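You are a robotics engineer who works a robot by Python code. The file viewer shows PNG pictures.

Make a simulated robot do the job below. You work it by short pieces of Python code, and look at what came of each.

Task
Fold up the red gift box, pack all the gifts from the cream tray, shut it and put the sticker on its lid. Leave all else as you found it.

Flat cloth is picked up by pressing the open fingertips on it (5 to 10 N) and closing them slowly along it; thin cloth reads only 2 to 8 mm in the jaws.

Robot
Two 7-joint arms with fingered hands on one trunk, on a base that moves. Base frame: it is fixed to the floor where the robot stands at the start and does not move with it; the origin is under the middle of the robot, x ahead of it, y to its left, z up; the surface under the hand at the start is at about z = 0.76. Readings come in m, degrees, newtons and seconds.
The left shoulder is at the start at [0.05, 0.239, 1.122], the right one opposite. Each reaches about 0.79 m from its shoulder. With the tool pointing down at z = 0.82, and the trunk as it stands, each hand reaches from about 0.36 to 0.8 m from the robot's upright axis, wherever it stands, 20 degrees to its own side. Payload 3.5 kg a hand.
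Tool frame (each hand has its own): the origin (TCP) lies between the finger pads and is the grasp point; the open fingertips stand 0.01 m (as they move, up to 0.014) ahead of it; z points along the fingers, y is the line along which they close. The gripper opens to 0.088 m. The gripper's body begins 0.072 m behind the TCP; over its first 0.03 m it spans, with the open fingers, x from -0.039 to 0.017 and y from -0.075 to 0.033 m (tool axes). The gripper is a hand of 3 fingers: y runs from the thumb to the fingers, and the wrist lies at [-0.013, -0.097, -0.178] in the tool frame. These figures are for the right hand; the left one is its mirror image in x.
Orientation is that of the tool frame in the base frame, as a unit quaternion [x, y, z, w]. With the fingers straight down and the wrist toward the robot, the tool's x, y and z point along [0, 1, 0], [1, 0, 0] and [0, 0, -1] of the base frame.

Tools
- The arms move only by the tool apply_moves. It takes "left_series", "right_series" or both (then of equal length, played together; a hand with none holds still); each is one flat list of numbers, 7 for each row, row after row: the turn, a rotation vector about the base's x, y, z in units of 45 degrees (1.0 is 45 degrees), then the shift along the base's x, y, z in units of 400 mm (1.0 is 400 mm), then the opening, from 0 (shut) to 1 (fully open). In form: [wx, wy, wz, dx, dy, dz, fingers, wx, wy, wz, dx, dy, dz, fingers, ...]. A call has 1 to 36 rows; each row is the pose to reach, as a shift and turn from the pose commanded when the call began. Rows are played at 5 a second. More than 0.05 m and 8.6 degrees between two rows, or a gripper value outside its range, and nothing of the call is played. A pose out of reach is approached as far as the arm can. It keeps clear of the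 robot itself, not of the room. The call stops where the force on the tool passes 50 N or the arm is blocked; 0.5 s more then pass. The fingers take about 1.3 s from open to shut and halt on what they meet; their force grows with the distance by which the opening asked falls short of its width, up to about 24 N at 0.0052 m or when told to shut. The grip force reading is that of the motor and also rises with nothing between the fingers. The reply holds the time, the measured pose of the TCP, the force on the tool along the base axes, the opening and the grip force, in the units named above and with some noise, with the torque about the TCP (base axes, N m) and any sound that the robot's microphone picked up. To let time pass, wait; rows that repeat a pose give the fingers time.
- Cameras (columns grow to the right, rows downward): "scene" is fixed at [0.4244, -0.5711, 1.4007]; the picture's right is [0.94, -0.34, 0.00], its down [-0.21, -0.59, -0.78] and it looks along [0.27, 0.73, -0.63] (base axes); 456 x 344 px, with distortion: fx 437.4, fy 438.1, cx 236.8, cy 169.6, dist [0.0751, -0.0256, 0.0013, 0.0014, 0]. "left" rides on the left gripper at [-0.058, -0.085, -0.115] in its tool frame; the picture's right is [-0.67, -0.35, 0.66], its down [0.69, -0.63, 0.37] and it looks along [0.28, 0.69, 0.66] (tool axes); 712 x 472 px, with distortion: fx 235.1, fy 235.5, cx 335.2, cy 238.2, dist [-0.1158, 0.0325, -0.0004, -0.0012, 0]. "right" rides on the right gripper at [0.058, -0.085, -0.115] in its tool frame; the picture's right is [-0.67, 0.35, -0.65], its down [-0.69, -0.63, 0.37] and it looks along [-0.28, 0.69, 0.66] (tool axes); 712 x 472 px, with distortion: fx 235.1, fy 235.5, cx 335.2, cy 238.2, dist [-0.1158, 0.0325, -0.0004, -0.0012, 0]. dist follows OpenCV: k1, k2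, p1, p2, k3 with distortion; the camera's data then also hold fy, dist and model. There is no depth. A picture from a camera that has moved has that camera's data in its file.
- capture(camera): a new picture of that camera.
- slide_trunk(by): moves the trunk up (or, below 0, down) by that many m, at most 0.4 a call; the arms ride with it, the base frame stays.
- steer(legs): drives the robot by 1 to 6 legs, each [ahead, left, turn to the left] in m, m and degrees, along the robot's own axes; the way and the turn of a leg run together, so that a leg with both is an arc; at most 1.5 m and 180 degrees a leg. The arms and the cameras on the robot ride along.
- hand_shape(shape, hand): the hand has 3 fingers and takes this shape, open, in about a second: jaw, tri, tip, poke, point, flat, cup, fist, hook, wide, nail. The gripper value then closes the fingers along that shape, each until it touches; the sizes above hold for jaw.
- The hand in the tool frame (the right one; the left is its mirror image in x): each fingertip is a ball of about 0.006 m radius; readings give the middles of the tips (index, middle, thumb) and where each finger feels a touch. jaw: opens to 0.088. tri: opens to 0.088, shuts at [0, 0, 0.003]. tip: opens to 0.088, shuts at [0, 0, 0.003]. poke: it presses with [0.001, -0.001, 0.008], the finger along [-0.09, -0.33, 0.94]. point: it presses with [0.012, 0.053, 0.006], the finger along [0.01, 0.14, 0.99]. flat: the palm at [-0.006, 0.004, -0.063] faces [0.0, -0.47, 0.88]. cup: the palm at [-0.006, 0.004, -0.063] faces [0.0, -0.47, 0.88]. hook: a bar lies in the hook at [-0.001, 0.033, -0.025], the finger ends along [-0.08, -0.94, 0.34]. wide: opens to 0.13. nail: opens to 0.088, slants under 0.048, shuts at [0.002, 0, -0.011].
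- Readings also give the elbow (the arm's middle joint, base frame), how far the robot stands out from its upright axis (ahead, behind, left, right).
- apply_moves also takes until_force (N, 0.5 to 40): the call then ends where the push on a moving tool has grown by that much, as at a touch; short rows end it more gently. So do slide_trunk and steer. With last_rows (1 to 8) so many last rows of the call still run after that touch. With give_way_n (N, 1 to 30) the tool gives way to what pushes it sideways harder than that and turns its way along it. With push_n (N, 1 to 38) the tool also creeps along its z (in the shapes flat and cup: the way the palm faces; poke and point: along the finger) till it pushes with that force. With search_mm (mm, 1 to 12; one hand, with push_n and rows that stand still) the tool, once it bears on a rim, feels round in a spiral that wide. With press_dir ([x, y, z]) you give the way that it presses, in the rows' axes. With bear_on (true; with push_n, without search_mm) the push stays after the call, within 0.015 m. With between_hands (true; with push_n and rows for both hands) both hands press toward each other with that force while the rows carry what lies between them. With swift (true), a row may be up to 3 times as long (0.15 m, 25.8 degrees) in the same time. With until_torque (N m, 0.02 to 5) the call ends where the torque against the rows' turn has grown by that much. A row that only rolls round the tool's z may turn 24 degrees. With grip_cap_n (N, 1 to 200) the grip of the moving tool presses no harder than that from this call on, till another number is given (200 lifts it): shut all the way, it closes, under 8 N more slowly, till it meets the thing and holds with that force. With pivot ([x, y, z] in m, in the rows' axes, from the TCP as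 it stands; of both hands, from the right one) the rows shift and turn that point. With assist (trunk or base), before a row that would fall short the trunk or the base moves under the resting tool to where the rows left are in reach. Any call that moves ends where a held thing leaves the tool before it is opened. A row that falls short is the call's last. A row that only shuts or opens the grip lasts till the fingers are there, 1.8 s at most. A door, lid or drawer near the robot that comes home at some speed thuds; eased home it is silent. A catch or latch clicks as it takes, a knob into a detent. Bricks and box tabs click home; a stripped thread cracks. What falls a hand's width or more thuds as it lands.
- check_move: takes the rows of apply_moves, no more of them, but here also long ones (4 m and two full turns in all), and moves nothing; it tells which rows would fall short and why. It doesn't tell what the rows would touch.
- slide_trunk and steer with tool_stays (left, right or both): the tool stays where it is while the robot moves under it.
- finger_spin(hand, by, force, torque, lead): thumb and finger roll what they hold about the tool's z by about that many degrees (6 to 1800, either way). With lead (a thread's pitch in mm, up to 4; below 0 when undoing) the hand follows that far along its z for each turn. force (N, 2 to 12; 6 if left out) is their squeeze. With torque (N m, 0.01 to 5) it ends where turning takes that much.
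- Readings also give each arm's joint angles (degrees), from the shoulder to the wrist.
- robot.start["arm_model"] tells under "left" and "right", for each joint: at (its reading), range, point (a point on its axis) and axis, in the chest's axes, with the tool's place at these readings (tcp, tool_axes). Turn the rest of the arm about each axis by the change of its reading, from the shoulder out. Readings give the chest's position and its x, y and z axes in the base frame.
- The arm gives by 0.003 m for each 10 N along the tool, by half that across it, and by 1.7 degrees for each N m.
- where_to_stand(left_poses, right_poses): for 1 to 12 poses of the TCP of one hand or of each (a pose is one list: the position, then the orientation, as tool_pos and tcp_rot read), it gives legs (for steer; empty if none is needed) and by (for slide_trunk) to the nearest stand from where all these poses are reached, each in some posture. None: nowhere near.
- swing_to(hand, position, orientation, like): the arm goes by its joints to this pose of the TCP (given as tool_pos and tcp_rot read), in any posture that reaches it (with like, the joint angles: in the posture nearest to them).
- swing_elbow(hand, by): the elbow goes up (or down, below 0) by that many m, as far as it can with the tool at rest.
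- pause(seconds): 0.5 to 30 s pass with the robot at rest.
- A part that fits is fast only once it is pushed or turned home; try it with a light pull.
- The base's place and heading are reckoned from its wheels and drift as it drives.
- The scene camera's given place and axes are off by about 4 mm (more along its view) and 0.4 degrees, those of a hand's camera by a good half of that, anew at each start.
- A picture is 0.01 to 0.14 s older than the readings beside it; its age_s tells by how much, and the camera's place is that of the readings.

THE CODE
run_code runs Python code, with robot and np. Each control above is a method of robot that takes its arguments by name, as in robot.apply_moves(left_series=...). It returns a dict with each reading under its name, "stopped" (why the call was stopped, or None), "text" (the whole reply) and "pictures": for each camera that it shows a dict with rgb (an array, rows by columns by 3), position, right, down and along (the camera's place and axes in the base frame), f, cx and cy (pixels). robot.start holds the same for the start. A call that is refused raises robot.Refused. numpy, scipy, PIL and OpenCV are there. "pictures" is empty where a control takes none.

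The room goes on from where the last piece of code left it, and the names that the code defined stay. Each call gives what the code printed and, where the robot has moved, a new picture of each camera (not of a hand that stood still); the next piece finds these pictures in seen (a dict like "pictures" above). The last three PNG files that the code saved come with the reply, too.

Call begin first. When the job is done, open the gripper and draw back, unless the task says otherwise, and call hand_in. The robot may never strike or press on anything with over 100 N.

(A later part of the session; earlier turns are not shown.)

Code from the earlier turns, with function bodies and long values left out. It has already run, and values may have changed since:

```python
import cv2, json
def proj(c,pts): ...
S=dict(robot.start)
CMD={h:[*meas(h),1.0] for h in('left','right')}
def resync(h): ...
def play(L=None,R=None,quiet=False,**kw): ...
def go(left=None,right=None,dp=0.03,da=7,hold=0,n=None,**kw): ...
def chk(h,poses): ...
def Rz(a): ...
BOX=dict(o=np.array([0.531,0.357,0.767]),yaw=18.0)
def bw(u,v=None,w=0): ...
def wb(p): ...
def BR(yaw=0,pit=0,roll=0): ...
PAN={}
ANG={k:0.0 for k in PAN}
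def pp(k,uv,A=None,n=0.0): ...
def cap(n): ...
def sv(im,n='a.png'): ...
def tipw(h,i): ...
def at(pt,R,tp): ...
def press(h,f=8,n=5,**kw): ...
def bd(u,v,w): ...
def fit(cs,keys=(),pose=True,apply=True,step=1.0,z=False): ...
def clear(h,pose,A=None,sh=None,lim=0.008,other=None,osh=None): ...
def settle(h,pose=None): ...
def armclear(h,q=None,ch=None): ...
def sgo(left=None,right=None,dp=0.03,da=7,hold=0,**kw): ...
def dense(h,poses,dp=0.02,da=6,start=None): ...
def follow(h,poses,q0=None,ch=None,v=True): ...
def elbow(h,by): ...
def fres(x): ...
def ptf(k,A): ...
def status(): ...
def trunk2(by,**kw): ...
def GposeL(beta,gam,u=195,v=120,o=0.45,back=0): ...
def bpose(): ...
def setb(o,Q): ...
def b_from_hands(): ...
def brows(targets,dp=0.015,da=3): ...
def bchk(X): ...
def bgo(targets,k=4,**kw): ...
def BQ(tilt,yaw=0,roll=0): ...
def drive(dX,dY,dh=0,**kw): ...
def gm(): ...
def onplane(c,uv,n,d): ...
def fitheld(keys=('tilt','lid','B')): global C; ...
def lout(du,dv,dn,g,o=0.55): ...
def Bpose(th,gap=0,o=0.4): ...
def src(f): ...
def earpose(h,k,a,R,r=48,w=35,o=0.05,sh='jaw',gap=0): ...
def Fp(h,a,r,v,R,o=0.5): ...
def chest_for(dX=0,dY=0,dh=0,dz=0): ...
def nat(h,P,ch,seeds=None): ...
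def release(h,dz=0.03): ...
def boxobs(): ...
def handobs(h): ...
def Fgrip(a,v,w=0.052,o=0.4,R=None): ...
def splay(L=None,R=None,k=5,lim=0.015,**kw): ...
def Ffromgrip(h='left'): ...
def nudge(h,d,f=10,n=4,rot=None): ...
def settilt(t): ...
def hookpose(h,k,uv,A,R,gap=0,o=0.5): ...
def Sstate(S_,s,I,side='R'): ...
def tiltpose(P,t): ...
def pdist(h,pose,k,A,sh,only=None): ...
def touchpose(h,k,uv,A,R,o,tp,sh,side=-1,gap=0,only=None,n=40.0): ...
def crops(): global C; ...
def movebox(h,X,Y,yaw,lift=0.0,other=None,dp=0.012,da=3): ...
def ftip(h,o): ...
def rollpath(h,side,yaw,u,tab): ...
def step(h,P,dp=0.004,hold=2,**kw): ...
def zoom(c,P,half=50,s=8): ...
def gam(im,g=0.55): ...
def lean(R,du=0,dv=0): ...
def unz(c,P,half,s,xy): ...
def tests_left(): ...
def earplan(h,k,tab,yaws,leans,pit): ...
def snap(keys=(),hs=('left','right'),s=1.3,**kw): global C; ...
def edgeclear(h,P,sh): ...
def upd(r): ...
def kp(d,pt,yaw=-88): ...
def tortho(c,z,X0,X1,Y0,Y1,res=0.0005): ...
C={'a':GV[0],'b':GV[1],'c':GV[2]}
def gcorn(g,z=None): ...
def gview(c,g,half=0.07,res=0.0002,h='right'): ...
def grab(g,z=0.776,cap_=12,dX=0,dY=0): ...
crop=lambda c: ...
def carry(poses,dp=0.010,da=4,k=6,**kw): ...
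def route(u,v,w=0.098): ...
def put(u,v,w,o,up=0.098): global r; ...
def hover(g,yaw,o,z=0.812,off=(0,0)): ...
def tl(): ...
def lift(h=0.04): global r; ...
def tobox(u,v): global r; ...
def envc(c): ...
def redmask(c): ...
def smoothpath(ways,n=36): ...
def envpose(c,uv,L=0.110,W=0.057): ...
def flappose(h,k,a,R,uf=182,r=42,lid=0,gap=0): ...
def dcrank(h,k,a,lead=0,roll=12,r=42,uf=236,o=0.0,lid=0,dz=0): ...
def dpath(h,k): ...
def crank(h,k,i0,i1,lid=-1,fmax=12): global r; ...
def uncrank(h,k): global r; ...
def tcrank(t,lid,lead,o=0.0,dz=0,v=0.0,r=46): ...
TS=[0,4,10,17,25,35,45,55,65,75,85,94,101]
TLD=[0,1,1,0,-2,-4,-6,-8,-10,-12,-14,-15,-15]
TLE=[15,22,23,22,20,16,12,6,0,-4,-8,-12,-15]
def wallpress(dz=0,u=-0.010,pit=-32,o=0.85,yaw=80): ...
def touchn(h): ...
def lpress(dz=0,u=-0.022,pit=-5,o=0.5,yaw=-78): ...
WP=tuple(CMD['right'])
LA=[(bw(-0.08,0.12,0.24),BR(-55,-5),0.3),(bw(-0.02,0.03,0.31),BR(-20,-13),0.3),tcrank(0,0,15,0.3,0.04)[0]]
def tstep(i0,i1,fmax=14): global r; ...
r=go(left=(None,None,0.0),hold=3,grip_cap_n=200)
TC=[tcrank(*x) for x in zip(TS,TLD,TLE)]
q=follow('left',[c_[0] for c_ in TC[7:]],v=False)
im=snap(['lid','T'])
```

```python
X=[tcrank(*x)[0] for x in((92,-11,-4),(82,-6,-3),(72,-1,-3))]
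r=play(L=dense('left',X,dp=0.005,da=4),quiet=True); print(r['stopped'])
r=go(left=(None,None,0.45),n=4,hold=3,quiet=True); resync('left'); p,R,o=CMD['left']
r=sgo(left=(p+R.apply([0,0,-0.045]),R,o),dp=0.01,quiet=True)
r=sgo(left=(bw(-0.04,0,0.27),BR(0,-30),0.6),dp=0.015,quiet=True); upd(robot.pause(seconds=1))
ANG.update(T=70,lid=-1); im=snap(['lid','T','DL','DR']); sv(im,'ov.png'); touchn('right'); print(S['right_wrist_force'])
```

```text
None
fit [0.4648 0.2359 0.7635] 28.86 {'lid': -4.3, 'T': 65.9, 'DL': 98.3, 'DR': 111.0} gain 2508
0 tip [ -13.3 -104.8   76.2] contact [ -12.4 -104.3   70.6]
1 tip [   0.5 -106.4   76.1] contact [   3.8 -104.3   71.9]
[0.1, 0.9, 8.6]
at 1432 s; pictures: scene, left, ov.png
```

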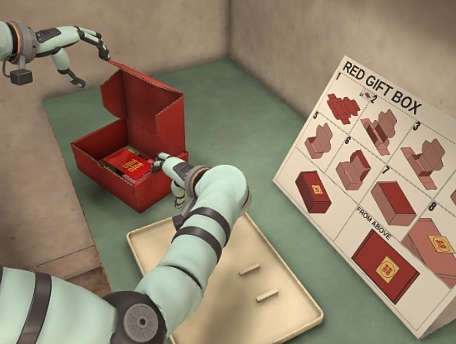

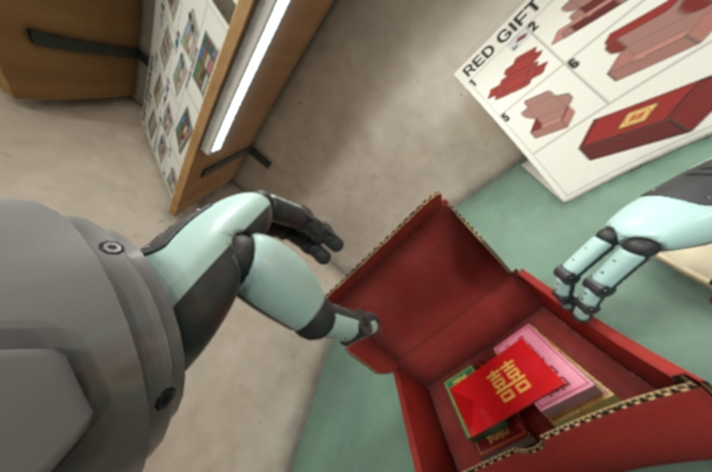

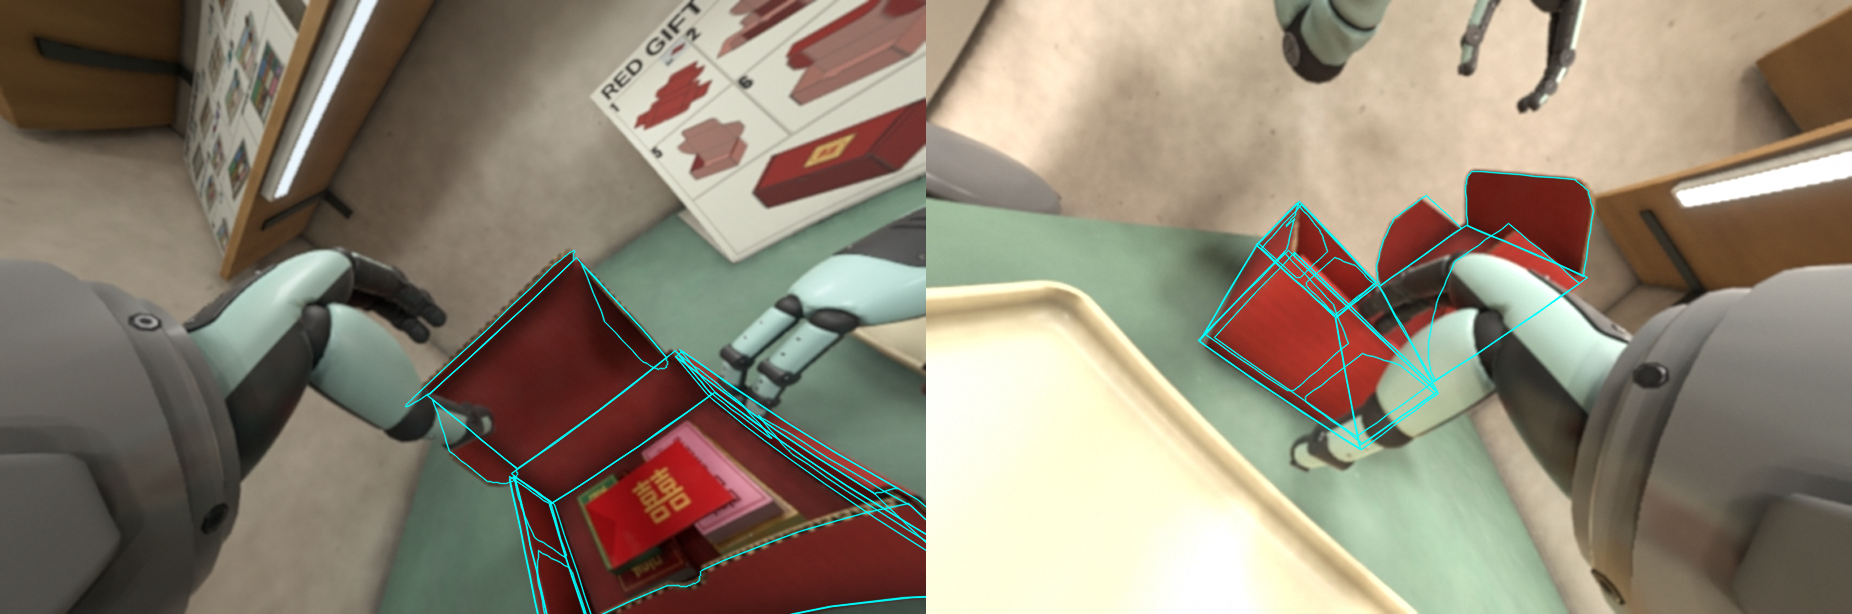

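```python
ANG['DR']=99; ANG['DL']=97; BOX['o']=np.array([0.4668,0.2370,0.7635]); BOX['yaw']=29.2
def lidpush(a,pit,sf=15,o=1.0,gap=0,v=-0.0,t=None):
    A=dict(ANG,lid=a); 
    if t is not None: A['T']=t
    R=BR(0,pit); return (at(bw(pp('lid',(277.2-sf,v*1000),A,-8.5-gap)),R,ftip('left',o)),R,o),A
def noct(cl,pre): return {k:v for k,v in cl.items() if k not in pre}
LP=[(-4,12),(5,10),(15,8),(25,5),(35,2),(45,-2),(55,-6),(62,-9),(68,-12)]
print([(a,noct(clear('left',*lidpush(a,p_),'jaw',other=WP),('lid:index','lid:middle'))) for a,p_ in LP])
Ph=lidpush(-4,12,gap=9)[0]; Pu=(Ph[0]+bd(0,0,0.055),Ph[1],1.0)
X=[(bw(-0.02,0,0.295),BR(0,-10),1.0),Pu,Ph]
print([c_ for c_ in [clear('left',P,None,'jaw',other=WP,lim=0.005) for P in dense('left',X)] if c_])
follow('left',X+[lidpush(a,p_)[0] for a,p_ in LP[::2]])
```

```text
[(-4, {'T:index': 6, 'T:middle': 6}), (5, {'T:index': 7, 'T:middle': 7}), (15, {}), (25, {}), (35, {}), (45, {}), (55, {}), (62, {}), (68, {})]
[{'T:thumb': 4}]
   [  71.   21.  -29.  112.   90. -161.  126.] marg 3 elb [0.2  0.34 1.02] (0.219, 0.25)
   [  78.   15.  -20.   75.   83. -144.   97.] marg 20 elb [0.23 0.31 1.05] (0.238, 0.286)
   [  72.   14.  -23.   76.   74. -134.   91.] marg 30 elb [0.22 0.31 1.02] (0.213, 0.282)
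   [  71.   14.  -23.   79.   76. -137.   94.] marg 27 elb [0.21 0.31 1.02] (0.209, 0.282)
   [  65.   14.  -24.   94.   80. -147.  106.] marg 17 elb [0.19 0.32 0.99] (0.19, 0.277)
   [  57.   15.  -29.  108.   77. -151.  113.] marg 13 elb [0.17 0.32 0.95] (0.178, 0.272)
   [  49.   18.  -39.  119.   61. -142.  112.] marg 22 elb [0.13 0.33 0.92] (0.179, 0.256)
   [  46.   23.  -48.  122.   48. -133.  113.] marg 22 elb [0.11 0.34 0.92] (0.18, 0.238)
at 1432 s; pictures: none, as the robot has not moved
```

```python
status(); elbow('left',0.12)
X=[(bw(-0.04,0,0.30),BR(0,-20),1.0),(bw(0.01,0,0.29),BR(0,0),1.0),Pu,Ph]
print([c_ for c_ in [clear('left',P,None,'jaw',other=WP,lim=0.005) for P in dense('left',X)] if c_])
q=follow('left',X+[lidpush(a,p_)[0] for a,p_ in LP[::2]])
splay(L=dense('left',X,dp=0.012),k=6,lim=0.03); settle('left')
r=press('right',10,n=5,press_dir=[0,0,-1]); touchn('right')
im=snap(['lid','T'],pose=False); sv(im,'ov.png')
```

```text
left [0.461 0.15  1.033] [  64.   26.  -44.  126.   54. -142.  117.] {'unit': 0.204, 'wall': 0.215, 'floor': 0.924, 'base': 0.638, 'torso': 0.125, 'blank': 0.156}
right [0.531 0.025 0.819] [ 46.  38. -35.  73. 137. -68. -61.] {'unit': -0.009, 'wall': 0.552, 'floor': 0.788, 'base': 0.571, 'torso': 0.254, 'blank': 0.005}
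t=1433.5 stop=None
 l p=[0.4335, 0.2171, 1.0335] F=[0.0, 0.2, -0.5] M=[0.0, 0.01, -0.01] op=0.0509 gf=0.1 elb=[0.1743, 0.4113, 1.1053]
  right_touch: [[0.0045, 0.0424, 0.007], [-0.0115, 0.0427, 0.008], -] | stops so far: 2
[83.2, 40.7, -64.1, 126.7, 68.0, -134.8, 138.6] (0.3, 0.183)
[{'T:thumb': 4}]
   [  88.   42.  -57.  122.   85. -134.  135.] marg 22 elb [0.18 0.41 1.14] (0.327, 0.181)
   [  88.   38.  -51.   98.   95. -124.  114.] marg 40 elb [0.19 0.4  1.13] (0.322, 0.197)
   [  89.   31.  -48.   76.   97. -120.   97.] marg 44 elb [0.21 0.37 1.12] (0.306, 0.23)
   [  83.   30.  -49.   77.   89. -114.   95.] marg 50 elb [0.21 0.37 1.09] (0.276, 0.227)
   [  82.   31.  -50.   80.   90. -115.   98.] marg 49 elb [0.21 0.37 1.09] (0.276, 0.223)
   [  80.   35.  -52.   95.   90. -119.  109.] marg 45 elb [0.19 0.39 1.08] (0.275, 0.202)
   [  76.   37.  -56.  109.   85. -122.  121.] marg 35 elb [0.17 0.4  1.07] (0.267, 0.188)
   [  71.   37.  -62.  120.   74. -125.  131.] marg 24 elb [0.16 0.4  1.04] (0.227, 0.185)
   [  67.   36.  -68.  123.   62. -126.  135.] marg 21 elb [0.15 0.4  1.02] (0.194, 0.187)
t=1438.5 stop=None
 l p=[0.5144, 0.2616, 0.9676] F=[0.5, 0.2, -0.3] M=[-0.03, 0.0, -0.03] op=0.0872 gf=0.1 elb=[0.207, 0.3691, 1.0958]
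  right_touch: [[0.0051, 0.0417, 0.0073], [-0.0115, 0.0429, 0.0079], -] | left joints allow a turn about the tool's z of: [100.0, -70.0] | stops so far: 2
{'left': (0.278, 0.227)}
t=1440.9 stop=None
 r p=[0.5217, 0.1038, 0.8193] F=[0.1, 0.3, 9.7] M=[0.33, 0.12, 0.01] op=0.0746 gf=0.1 elb=[0.4018, -0.2734, 0.9505]
  right_touch: [[0.005, 0.0419, 0.0058], [-0.0099, 0.043, 0.0076], -] | right joints allow a turn about the tool's z of: [40.0, -180.0] | stops so far: 2
0 tip [ -15.4 -104.4   77.2] contact [ -15.8 -104.4   73.6]
1 tip [  -2.6 -106.1   77.8] contact [  -0.8 -104.9   72.7]
fit [0.4668 0.237  0.7635] 29.2 {'lid': -4.2, 'T': 63.3} gain 259
at 1441 s; pictures: scene, left, ov.png
```

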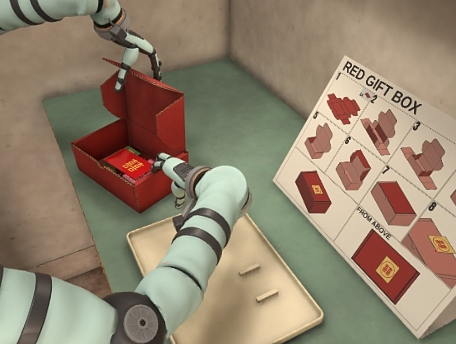

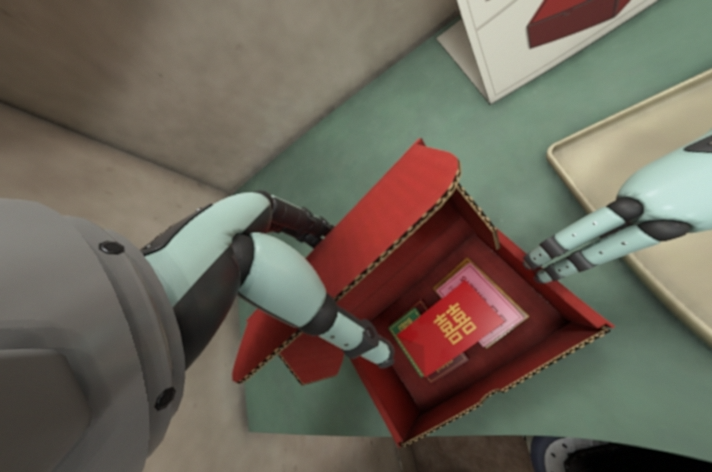

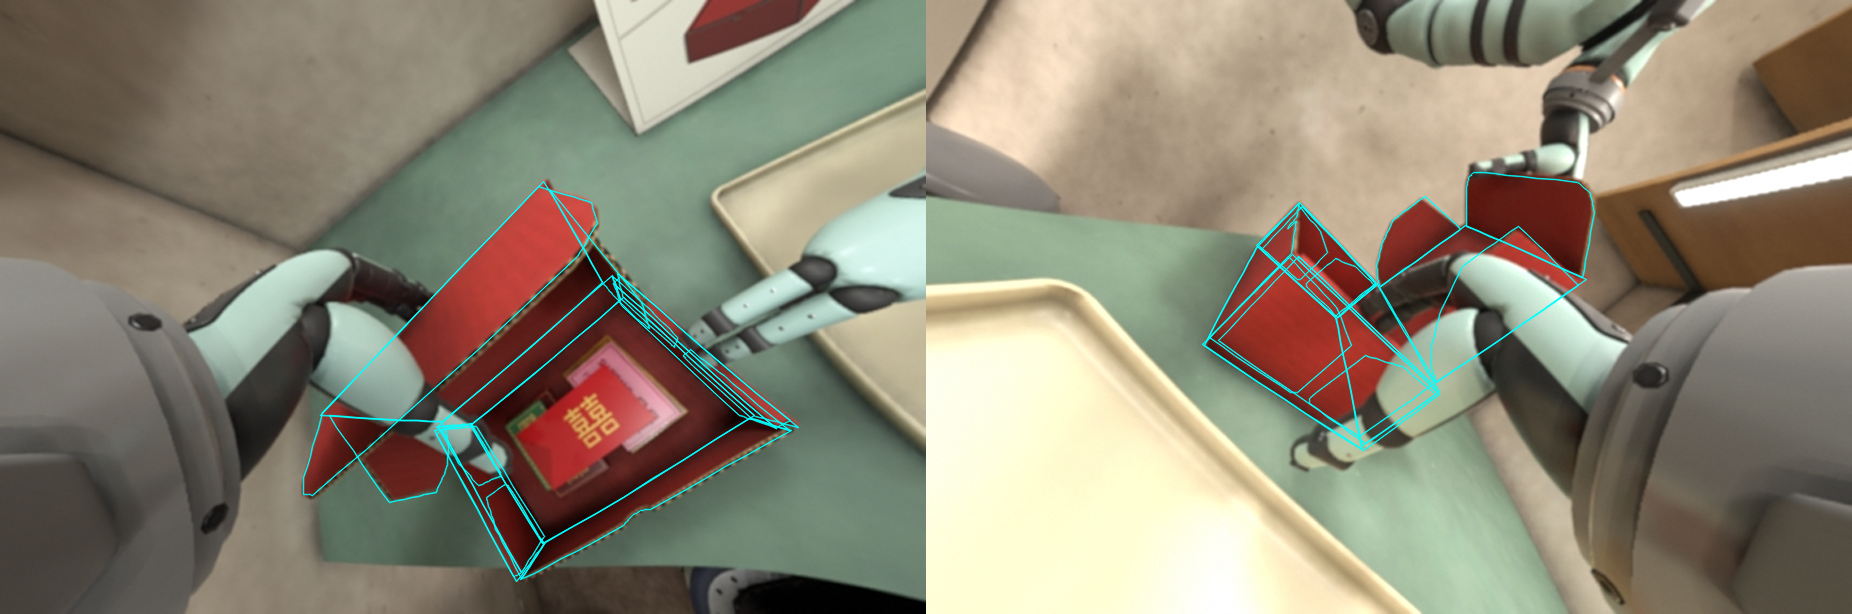

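```python
def lstep(P,lab,dp=0.006,fmax=9):
    global r
    for tr in range(3):
        r=play(L=dense('left',[P],dp=dp,da=4),quiet=True)
        if not(r['stopped'] and 'held thing' in r['stopped']): break
    Rb=Rz(-BOX['yaw'])
    print(lab,'F',Rb.apply(S['left_wrist_force']).round(1),'op',S['left_opening'],S['left_finger_force'],'| hold',Rb.apply(S['right_wrist_force']).round(1),r['stopped'])
    return not(r['stopped'] or np.linalg.norm(S['left_wrist_force'])>fmax)
for a,p_ in LP[:6]:
    if not lstep(lidpush(a,p_,sf=17)[0],a): break
ANG['lid']=a; im=snap(['lid','T']); sv(im,'ov.png'); touchn('left')
```

```text
-4 F [-0.3  0.2  0. ] op 0.0875 0.2 | hold [-0.2  0.6  8.8] None
5 F [ 0.2  0.7 -0.1] op 0.0875 0.1 | hold [ 1.5  0.4 10.1] None
15 F [ 1.   0.8 -0.2] op 0.0879 0.0 | hold [-0.4  1.1 10.1] None
25 F [ 2.4 -0.1  1.6] op 0.0878 0.1 | hold [-0.4  1.  10.1] None
35 F [ 2.  -0.2  0.7] op 0.0848 0.0 | hold [-0.5  1.2 10.2] None
45 F [ 2.5 -0.4  0.9] op 0.0848 0.0 | hold [-0.3  1.1  9.3] None
fit [0.4657 0.2359 0.7635] 29.78 {'lid': 47.5, 'T': 56.7} gain 2345
0 tip [-11.4  -7.4 162. ] contact [-14.3  -7.1 160.3]
at 1448 s; pictures: scene, left, ov.png
```

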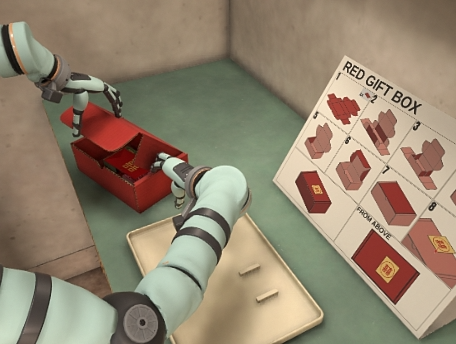

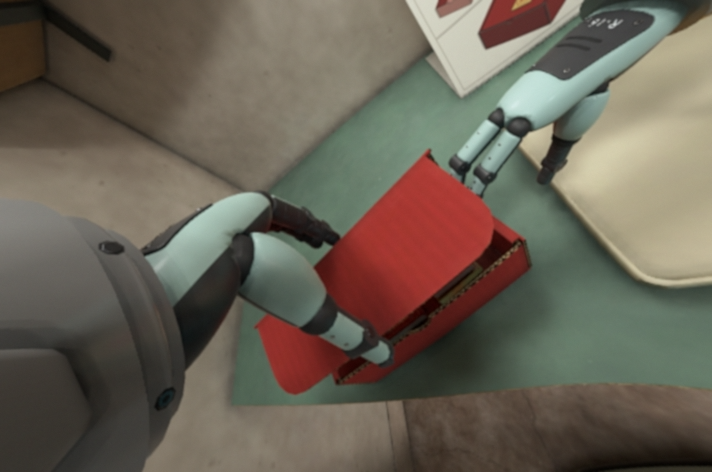

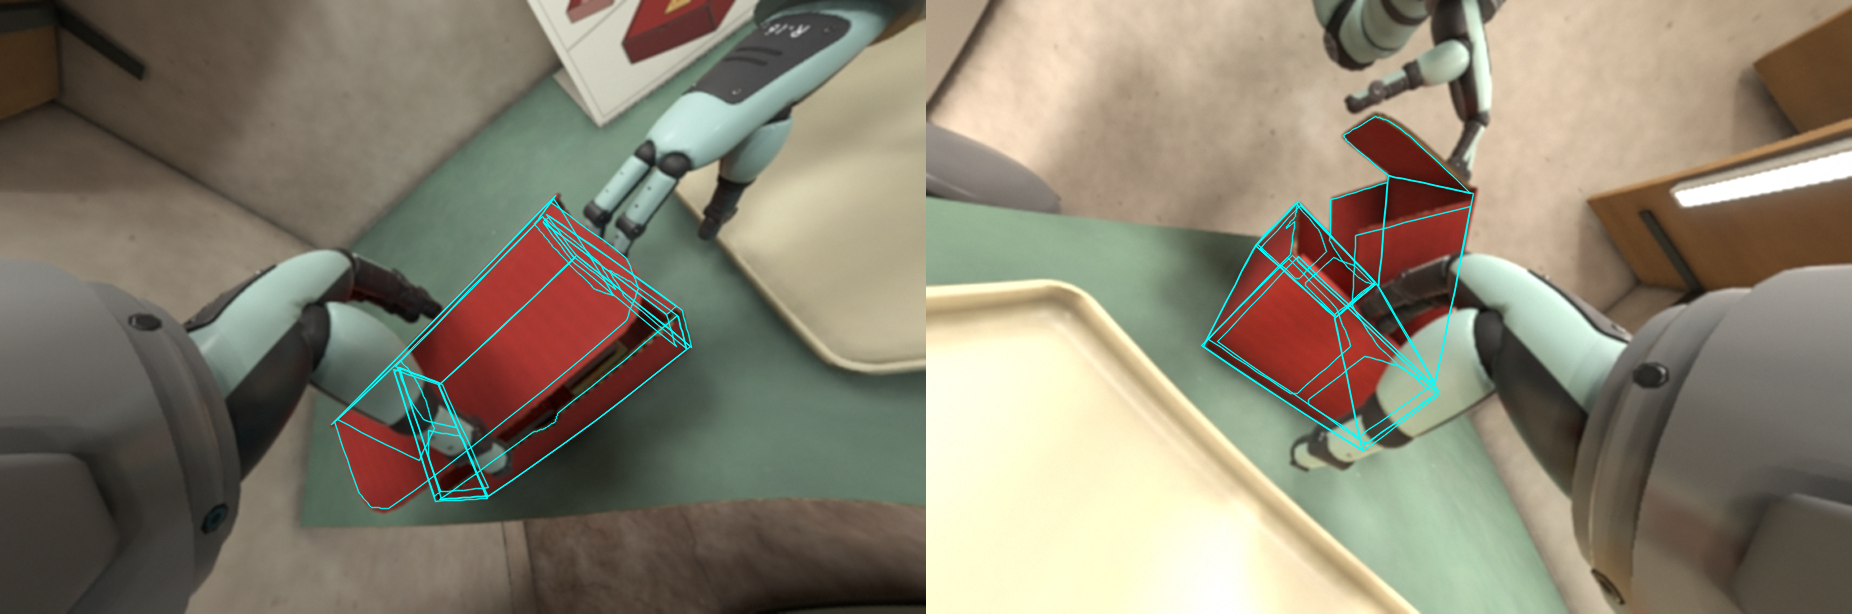

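```python
ANG['T']=60
for a,p_ in LP[6:]+[(71,-13)]:
    if not lstep(lidpush(a,p_,sf=17)[0],a): break
upd(robot.pause(seconds=3))
ANG['lid']=a; im1=snap(['lid','T'],pose=False)
for a,p_ in [(62,-9),(52,-5),(44,-2),(36,0)]: lstep(lidpush(a,p_,sf=17)[0],a)
upd(robot.pause(seconds=1)); ANG['lid']=42; im=snap(['lid','T'],pose=False); sv(np.vstack([im1,im]),'ov.png'); touchn('left')
```

```text
55 F [ 1.1 -0.1  0.6] op 0.0847 0.0 | hold [-0.1 -0.3 10.4] None
62 F [1.2 0.1 1.5] op 0.0844 0.0 | hold [-0.1  1.   9.8] None
68 F [ 1.7 -0.8  1. ] op 0.0853 0.1 | hold [ 0.   1.  11.2] None
71 F [ 0.2 -0.   1.7] op 0.085 0.1 | hold [0.2 2.1 9.9] None
fit [0.4657 0.2359 0.7635] 29.78 {'lid': 72.4, 'T': 55.3} gain 354
62 F [ 1.1 -0.7 -0.5] op 0.08 0.0 | hold [ 0.   0.2 10.2] None
52 F [-0.1 -0.2  0.2] op 0.0809 0.1 | hold [ 0.2  0.3 11.3] None
44 F [0.3 1.1 0.3] op 0.0809 0.2 | hold [ 0.4  0.5 10.4] None
36 F [ 0.4 -0.3  0.9] op 0.0809 0.2 | hold [0.6 0.8 9.7] None
fit [0.4657 0.2359 0.7635] 29.78 {'lid': 57.7, 'T': 50.7} gain 12015
no touch
at 1463 s; pictures: scene, left, ov.png
```

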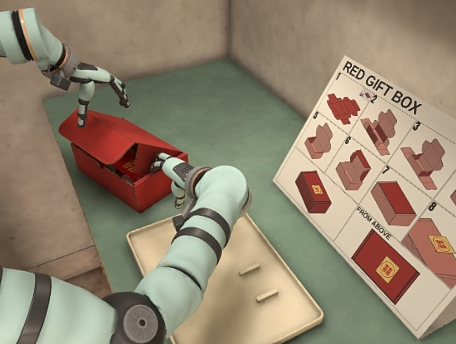

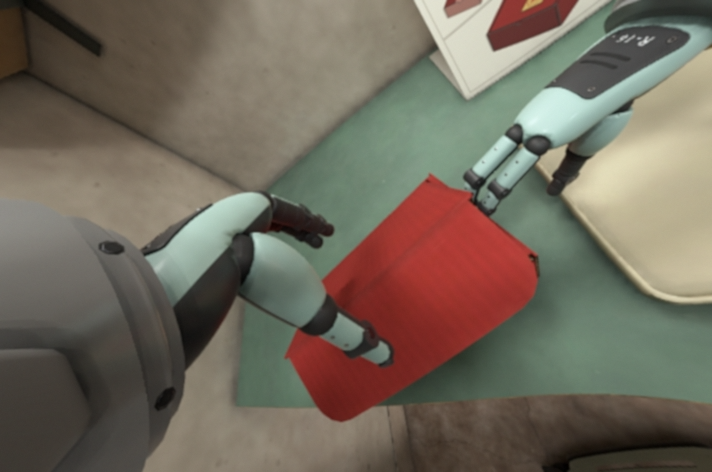

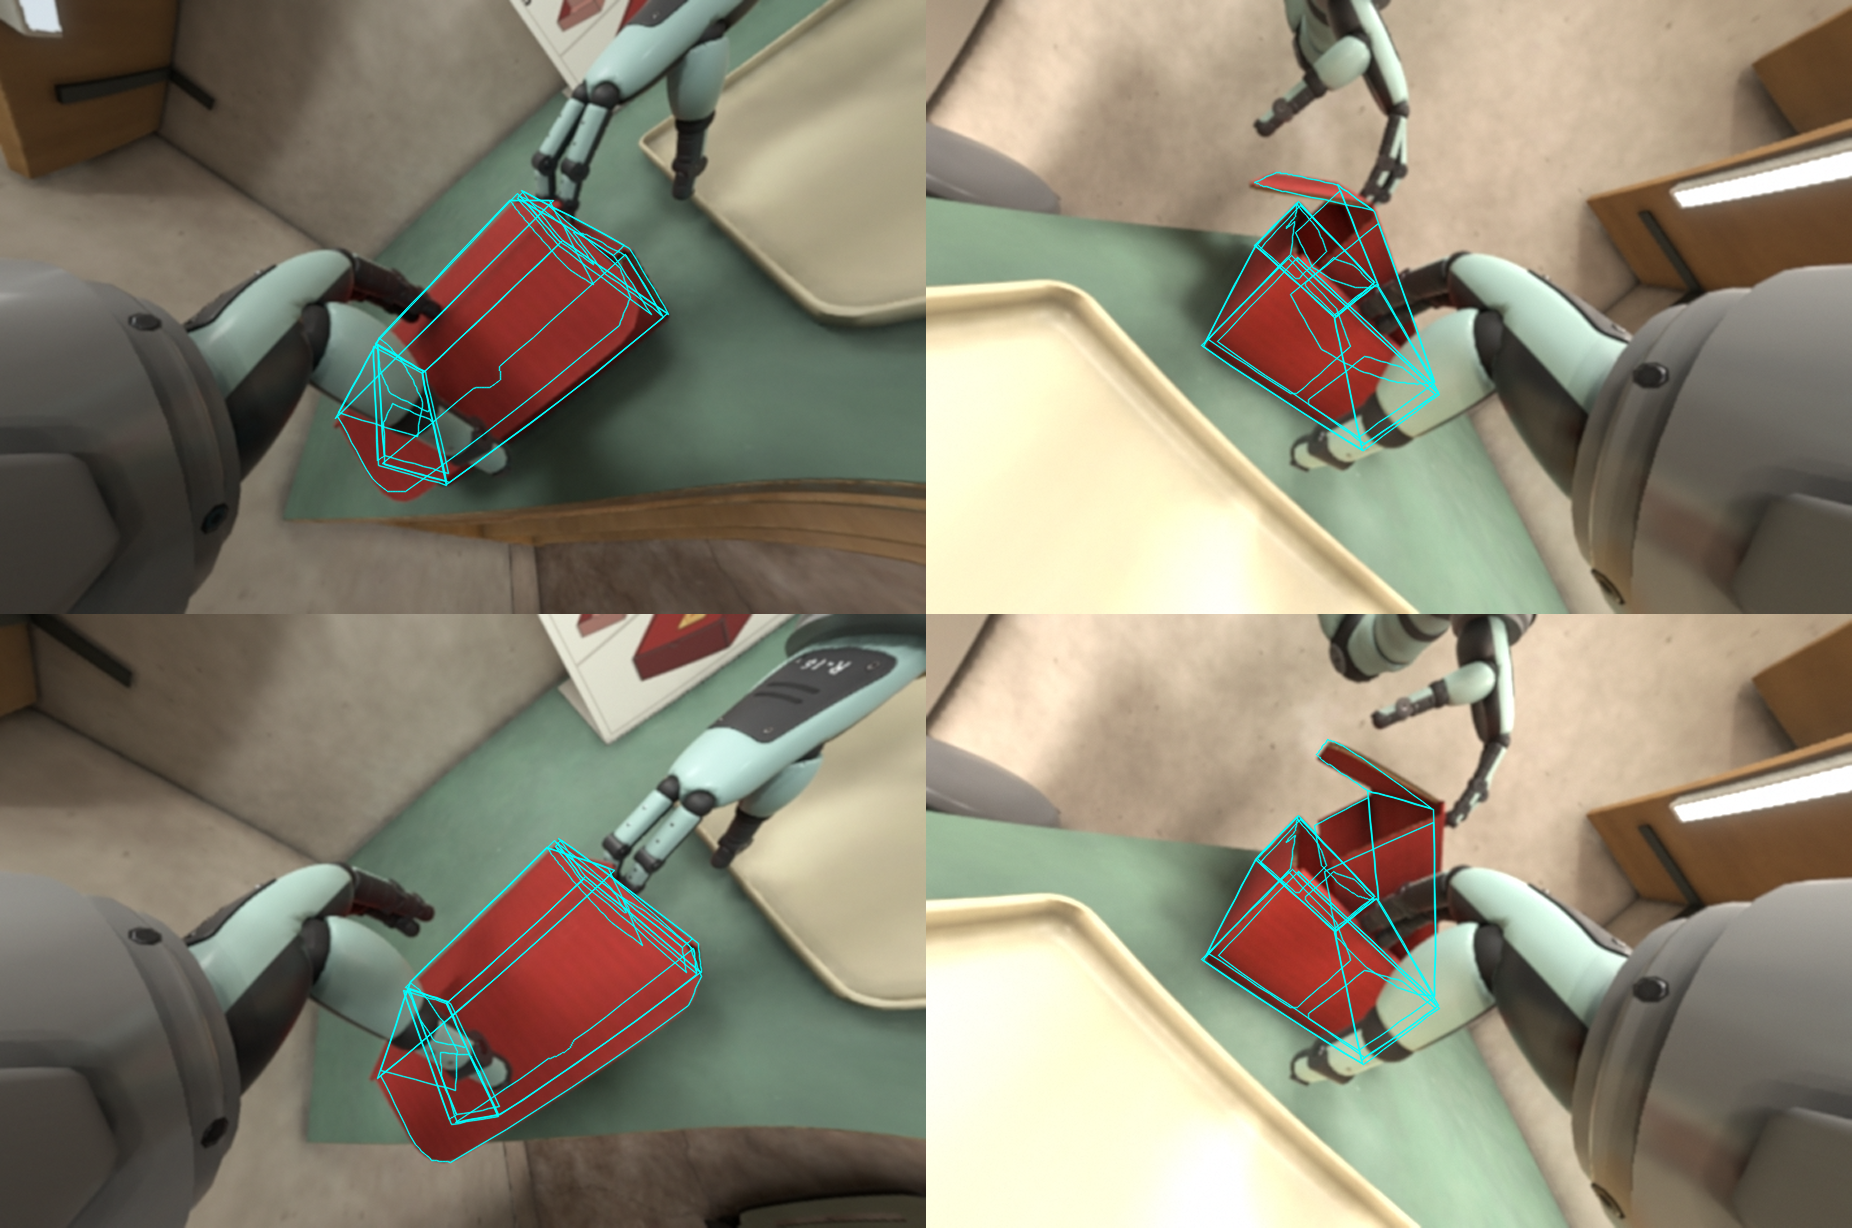

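```python
def side(c=None,half=75,s=6):
    c=c or C['right']; P=bw(-0.05,-0.03,0.11); im=zoom(c,P,half,s); uv0=proj(c,P[None])[0]
    for k in('lid','T','F'):
        for n,col in((0,(0,255,255)),(-3,(255,255,0))):
            q=np.array(PAN[k][3]); q=np.concatenate([np.linspace(a,b,6) for a,b in zip(q,np.roll(q,-1,0))])
            uv=(proj(c,bw(pp(k,q,None,n)))-uv0+half)*s; cv2.polylines(im,[uv.astype(np.int32)],True,col,1)
    return im
def tuck(a,t,g,r=48,o=0.6,gt=0,v=0.0):
    A=dict(ANG,lid=a,T=t); pt=bw(pp('T',(277.2+r,v*1000),A,-9-gt)); tp=np.array([0,-0.007-0.044*o,0.002])
    Rl,tl_=ptf('lid',A); best=None
    for pit in np.arange(20,-70,-0.5):
        R=BR(0,pit); p=at(pt,R,tp); l=(wb(p+R.apply(ftip('left',o)))-tl_)@Rl*1000
        e=abs(-l[2]-8.5-g)
        if best is None or e<best[0]: best=(e,(p,R,o),pit,277.2-l[0])
    return best[1],A,best[2],round(best[3])
im=snap(['lid','T'],hs=('right',),pose=False)
sv(np.hstack([zoom(C['right'],bw(-0.05,-0.03,0.11),75,6),side()]),'z.png')
TP=[(56,53,12),(55,62,12),(54,72,12),(53,82,11),(53,92,9),(54,101,5),(56,107,1),(60,107,0),(64,107,0),(68,106,0)]
for x in TP:
    P,A,pit,sf=tuck(*x); print(x,pit,sf,noct(clear('left',P,A,'jaw',other=WP,lim=0.005),('T:thumb','lid:index','lid:middle')),'tip',(pp('T',(342.7,0),A,-3)*1000).round()[[0,2]])
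print(pp('F',(-141.1,50),None,0)*1000)
```

```text
fit [0.4657 0.2359 0.7635] 29.78 {'lid': 55.1, 'T': 57.7} gain 512
(56, 53, 12) -19.0 2 {} tip [-100.  137.]
(55, 62, 12) -27.0 -1 {} tip [-96. 130.]
(54, 72, 12) -37.5 -6 {} tip [-90. 123.]
(53, 82, 11) -52.0 -16 {} tip [-82. 116.]
(53, 92, 9) -52.0 -8 {} tip [-74. 108.]
(54, 101, 5) -34.5 21 {} tip [-66. 100.]
(56, 107, 1) -27.0 36 {} tip [-61.  92.]
(60, 107, 0) -29.0 38 {} tip [-62.  83.]
(64, 107, 0) -33.0 38 {} tip [-62.  73.]
(68, 106, 0) -37.0 37 {} tip [-63.  64.]
[-70.30548079  50.          72.04102613]
at 1465 s; pictures: z.png
```

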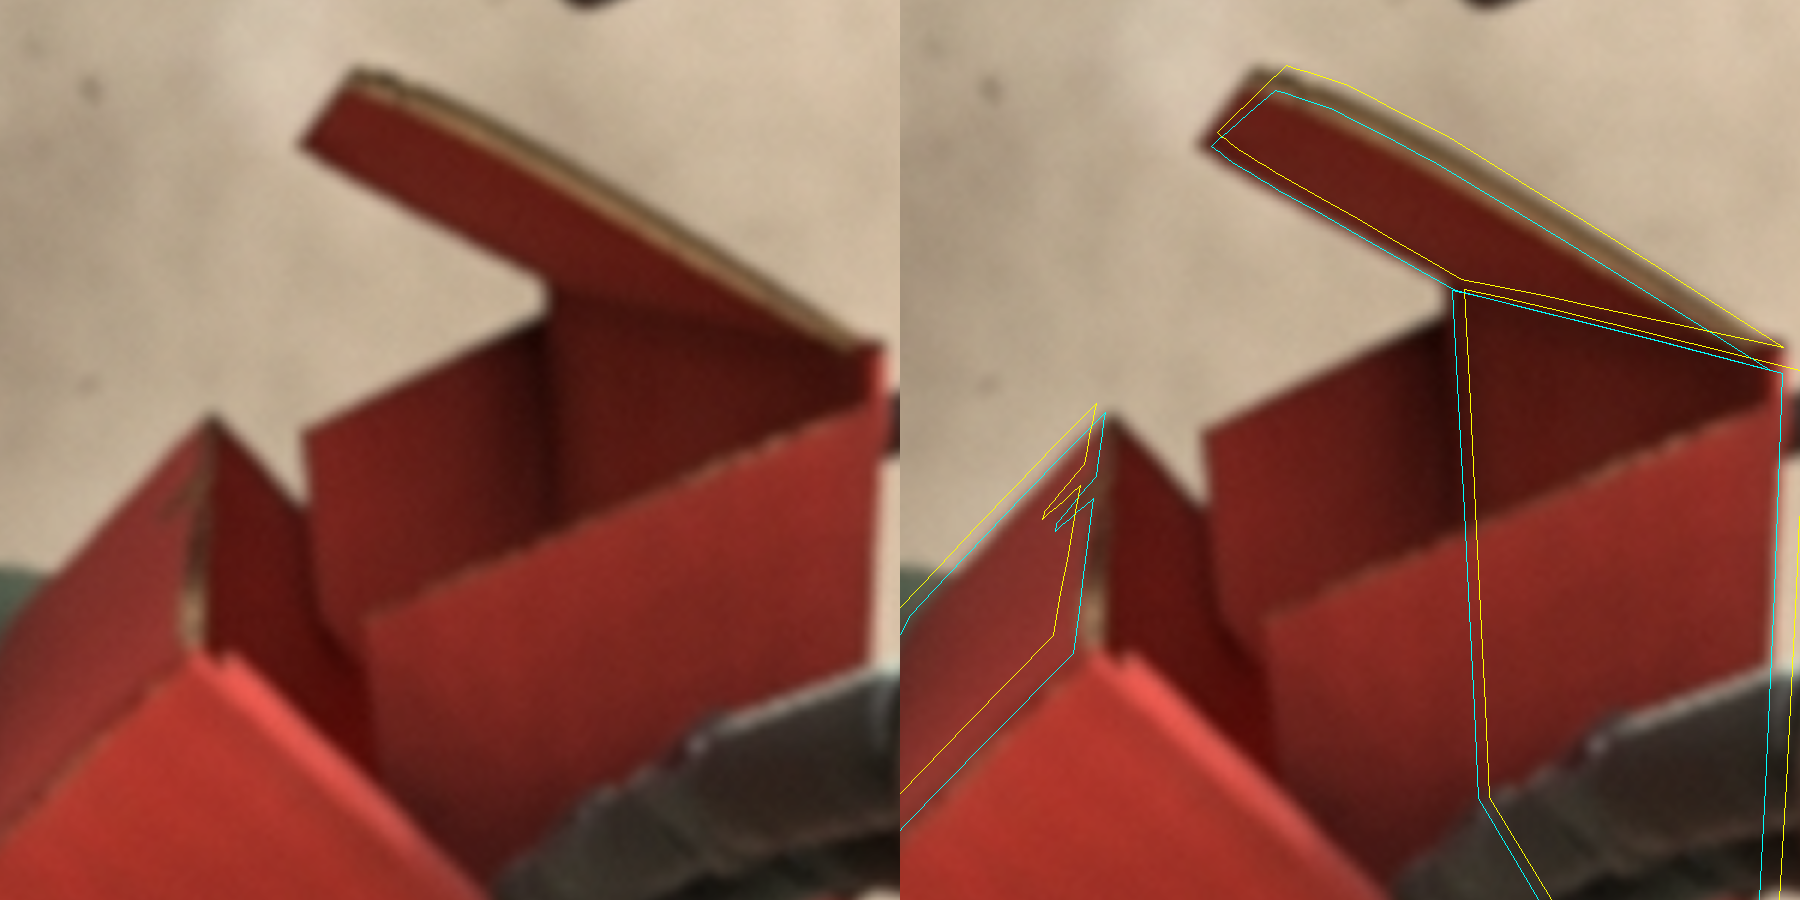

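```python
ANG.update(B=89.5,F=90.8,lid=54,T=57)
TP=[(54,57,14),(53,65,14),(52,74,13),(51,83,12),(51,92,10),(52,101,6),(54,109,2),(58,110,0),(62,110,0),(66,109,0)]
for x in TP:
    P,A,pit,sf=tuck(*x,o=0.7); print(x,pit,sf,noct(clear('left',P,A,'jaw',other=WP,lim=0.005),('T:thumb','lid:index','lid:middle')),'tip',(pp('T',(342.7,0),A,-3)*1000).round()[[0,2]])
Pa=tuck(54,57,22,o=0.7,gt=7)[0]
X=[(CMD['left'][0]+[0,0,0.01],BR(0,-5),0.7),Pa]
print([c_ for c_ in [clear('left',P,None,'jaw',other=WP,lim=0.005) for P in dense('left',X)] if c_])
follow('left',X+[tuck(*x,o=0.7)[0] for x in TP[::3]])
splay(L=dense('left',X,dp=0.008),k=8,lim=0.03); settle('left'); upd(robot.pause(seconds=0.5))
C={h:cap(h) for h in('left','right')}; sv(np.hstack([zoom(C['right'],bw(-0.05,-0.03,0.11),75,6),side()]),'z.png'); print((wb(tipw('left',2))*1000).round(1),(wb(Pa[0]+Pa[1].apply([0,-0.0378,0.002]))*1000).round(1))
```

```text
(54, 57, 14) -15.0 14 {} tip [-100.  134.]
(53, 65, 14) -20.0 12 {} tip [-96. 128.]
(52, 74, 13) -23.0 15 {} tip [-90. 122.]
(51, 83, 12) -25.5 18 {} tip [-83. 116.]
(51, 92, 10) -25.0 26 {} tip [-76. 109.]
(52, 101, 6) -20.5 40 {} tip [-68. 101.]
(54, 109, 2) -16.5 53 {} tip [-61.  92.]
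(58, 110, 0) -18.0 56 {} tip [-60.  83.]
(62, 110, 0) -22.0 56 {} tip [-61.  74.]
(66, 109, 0) -26.0 55 {} tip [-62.  65.]
[]
   [  75.   37.  -57.  114.   79. -125.  126.] marg 30 elb [0.17 0.4  1.06] (0.263, 0.187)
   [  70.   37.  -66.  123.   59. -129.  135.] marg 21 elb [0.16 0.4  1.03] (0.222, 0.186)
   [  70.   37.  -65.  120.   63. -125.  132.] marg 24 elb [0.16 0.4  1.04] (0.22, 0.185)
   [  69.   37.  -70.  121.   48. -124.  134.] marg 23 elb [0.15 0.4  1.03] (0.196, 0.185)
   [  70.   37.  -70.  114.   53. -113.  127.] marg 30 elb [0.16 0.4  1.03] (0.183, 0.184)
   [  66.   36.  -76.  115.   38. -115.  133.] marg 29 elb [0.15 0.4  1.01] (0.144, 0.188)
t=1468.8 stop=None
 l p=[0.4184, 0.2088, 0.9314] F=[-0.1, 0.4, -0.9] M=[0.03, 0.0, 0.04] op=0.062 gf=0.0 elb=[0.1575, 0.4026, 1.0352]
  right_touch: [[0.0046, 0.0427, 0.0064], [-0.0107, 0.0429, 0.0081], -] | left joints allow a turn about the tool's z of: [330.0, -20.0] | stops so far: 2
{'left': (0.224, 0.188)}
[-89.4   0.6 151.7] [-88.6   0.  152. ]
at 1471 s; pictures: scene, left, z.png
```

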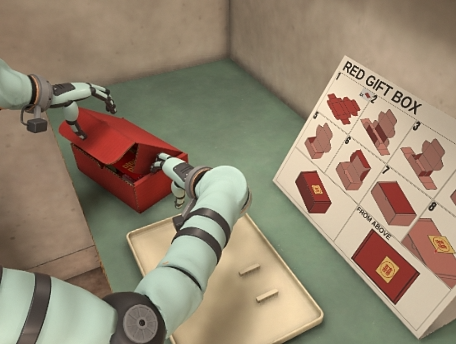

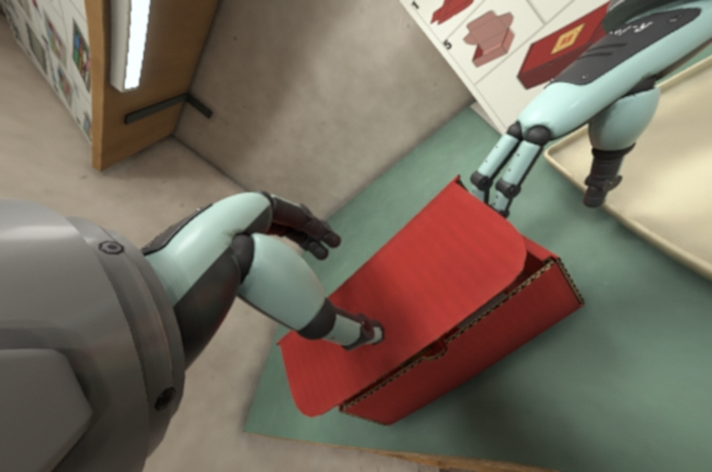

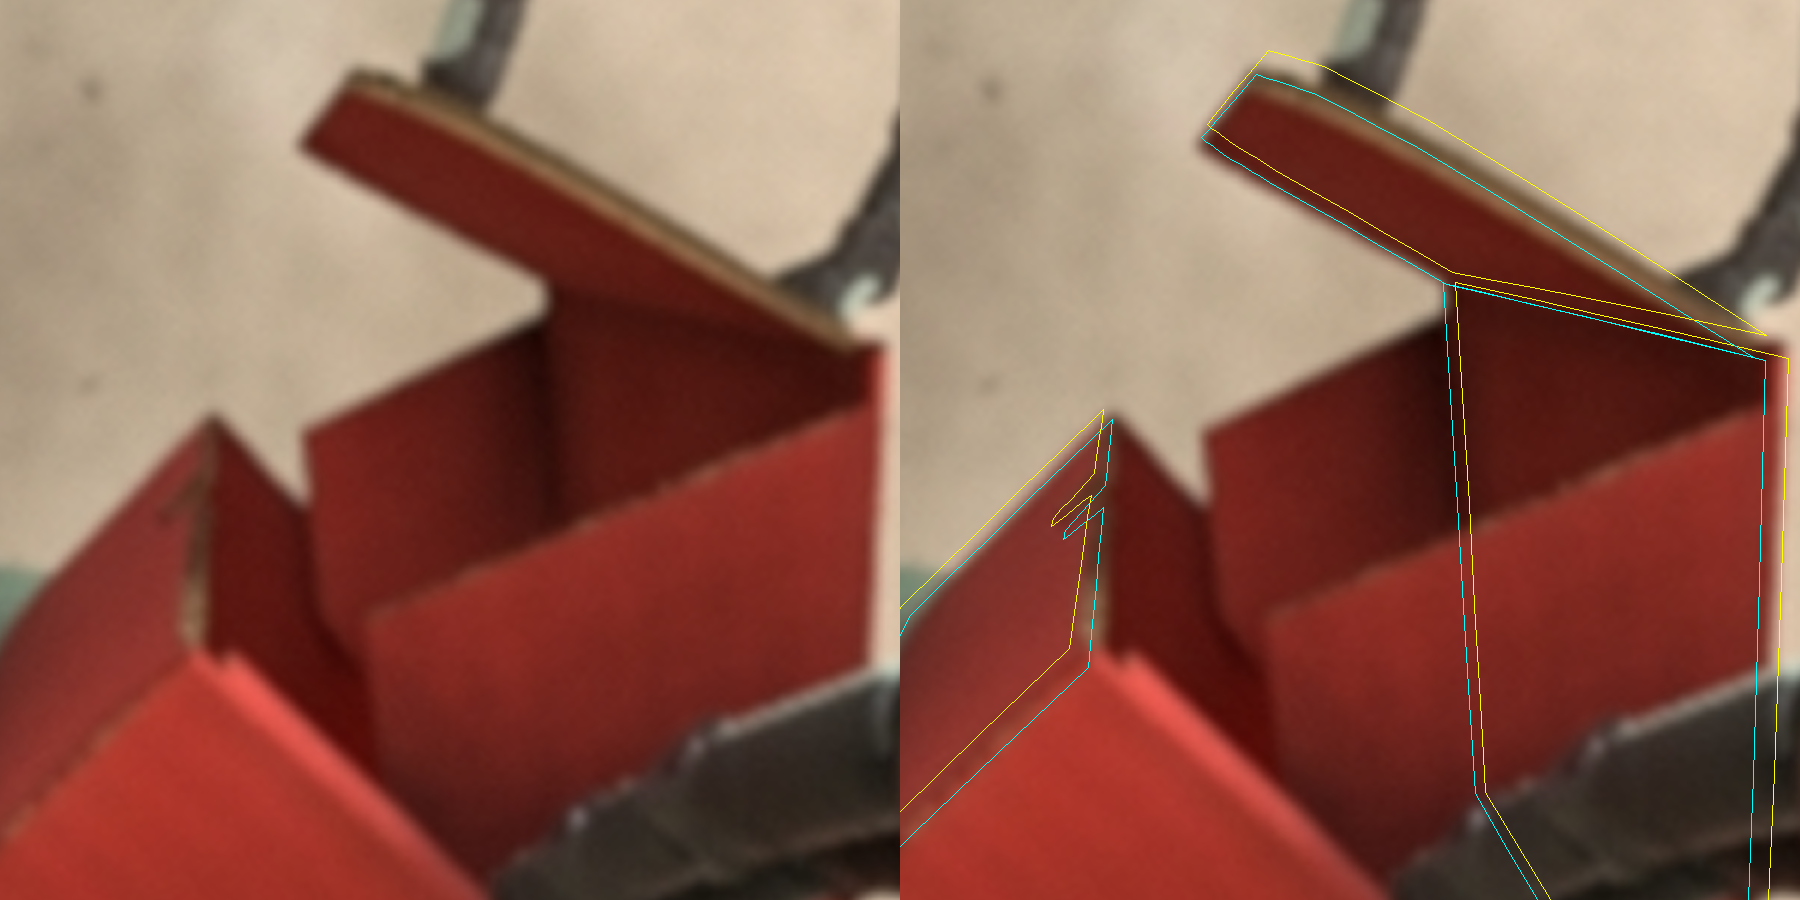

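```python
def look():
    global C
    C={h:cap(h) for h in('left','right')}; fit([C['right']],['lid','T'],pose=False)
    sv(np.hstack([zoom(C['right'],bw(-0.05,-0.03,0.11),75,6),side()]),'z.png'); touchn('left'); print('tip',(pp('T',(342.7,0),None,-3)*1000).round()[[0,2]])
for x in TP[:4]:
    if not lstep(tuck(*x,o=0.7)[0],x,dp=0.004): break
ANG.update(lid=54,T=79); look()
```

```text
(54, 57, 14) F [0.  0.  0.7] op 0.062 0.0 | hold [ 1.3  1.5 10.3] None
(53, 65, 14) F [-0.4  0.   0.4] op 0.0622 0.0 | hold [ 0.4  0.7 10. ] None
(52, 74, 13) F [-1.4 -0.1  0.5] op 0.0611 0.1 | hold [-0.1  1.4 10. ] None
(51, 83, 12) F [-1.3 -0.3  1.5] op 0.0603 0.0 | hold [ 1.5  1.4 10.5] None
fit [0.4657 0.2359 0.7635] 29.78 {'lid': 55.6, 'T': 70.6} gain 400
2 tip [-75.3   0.4 132.3] contact [-74.2  -1.1 125.9]
tip [-95. 115.]
at 1474 s; pictures: scene, left, z.png
```

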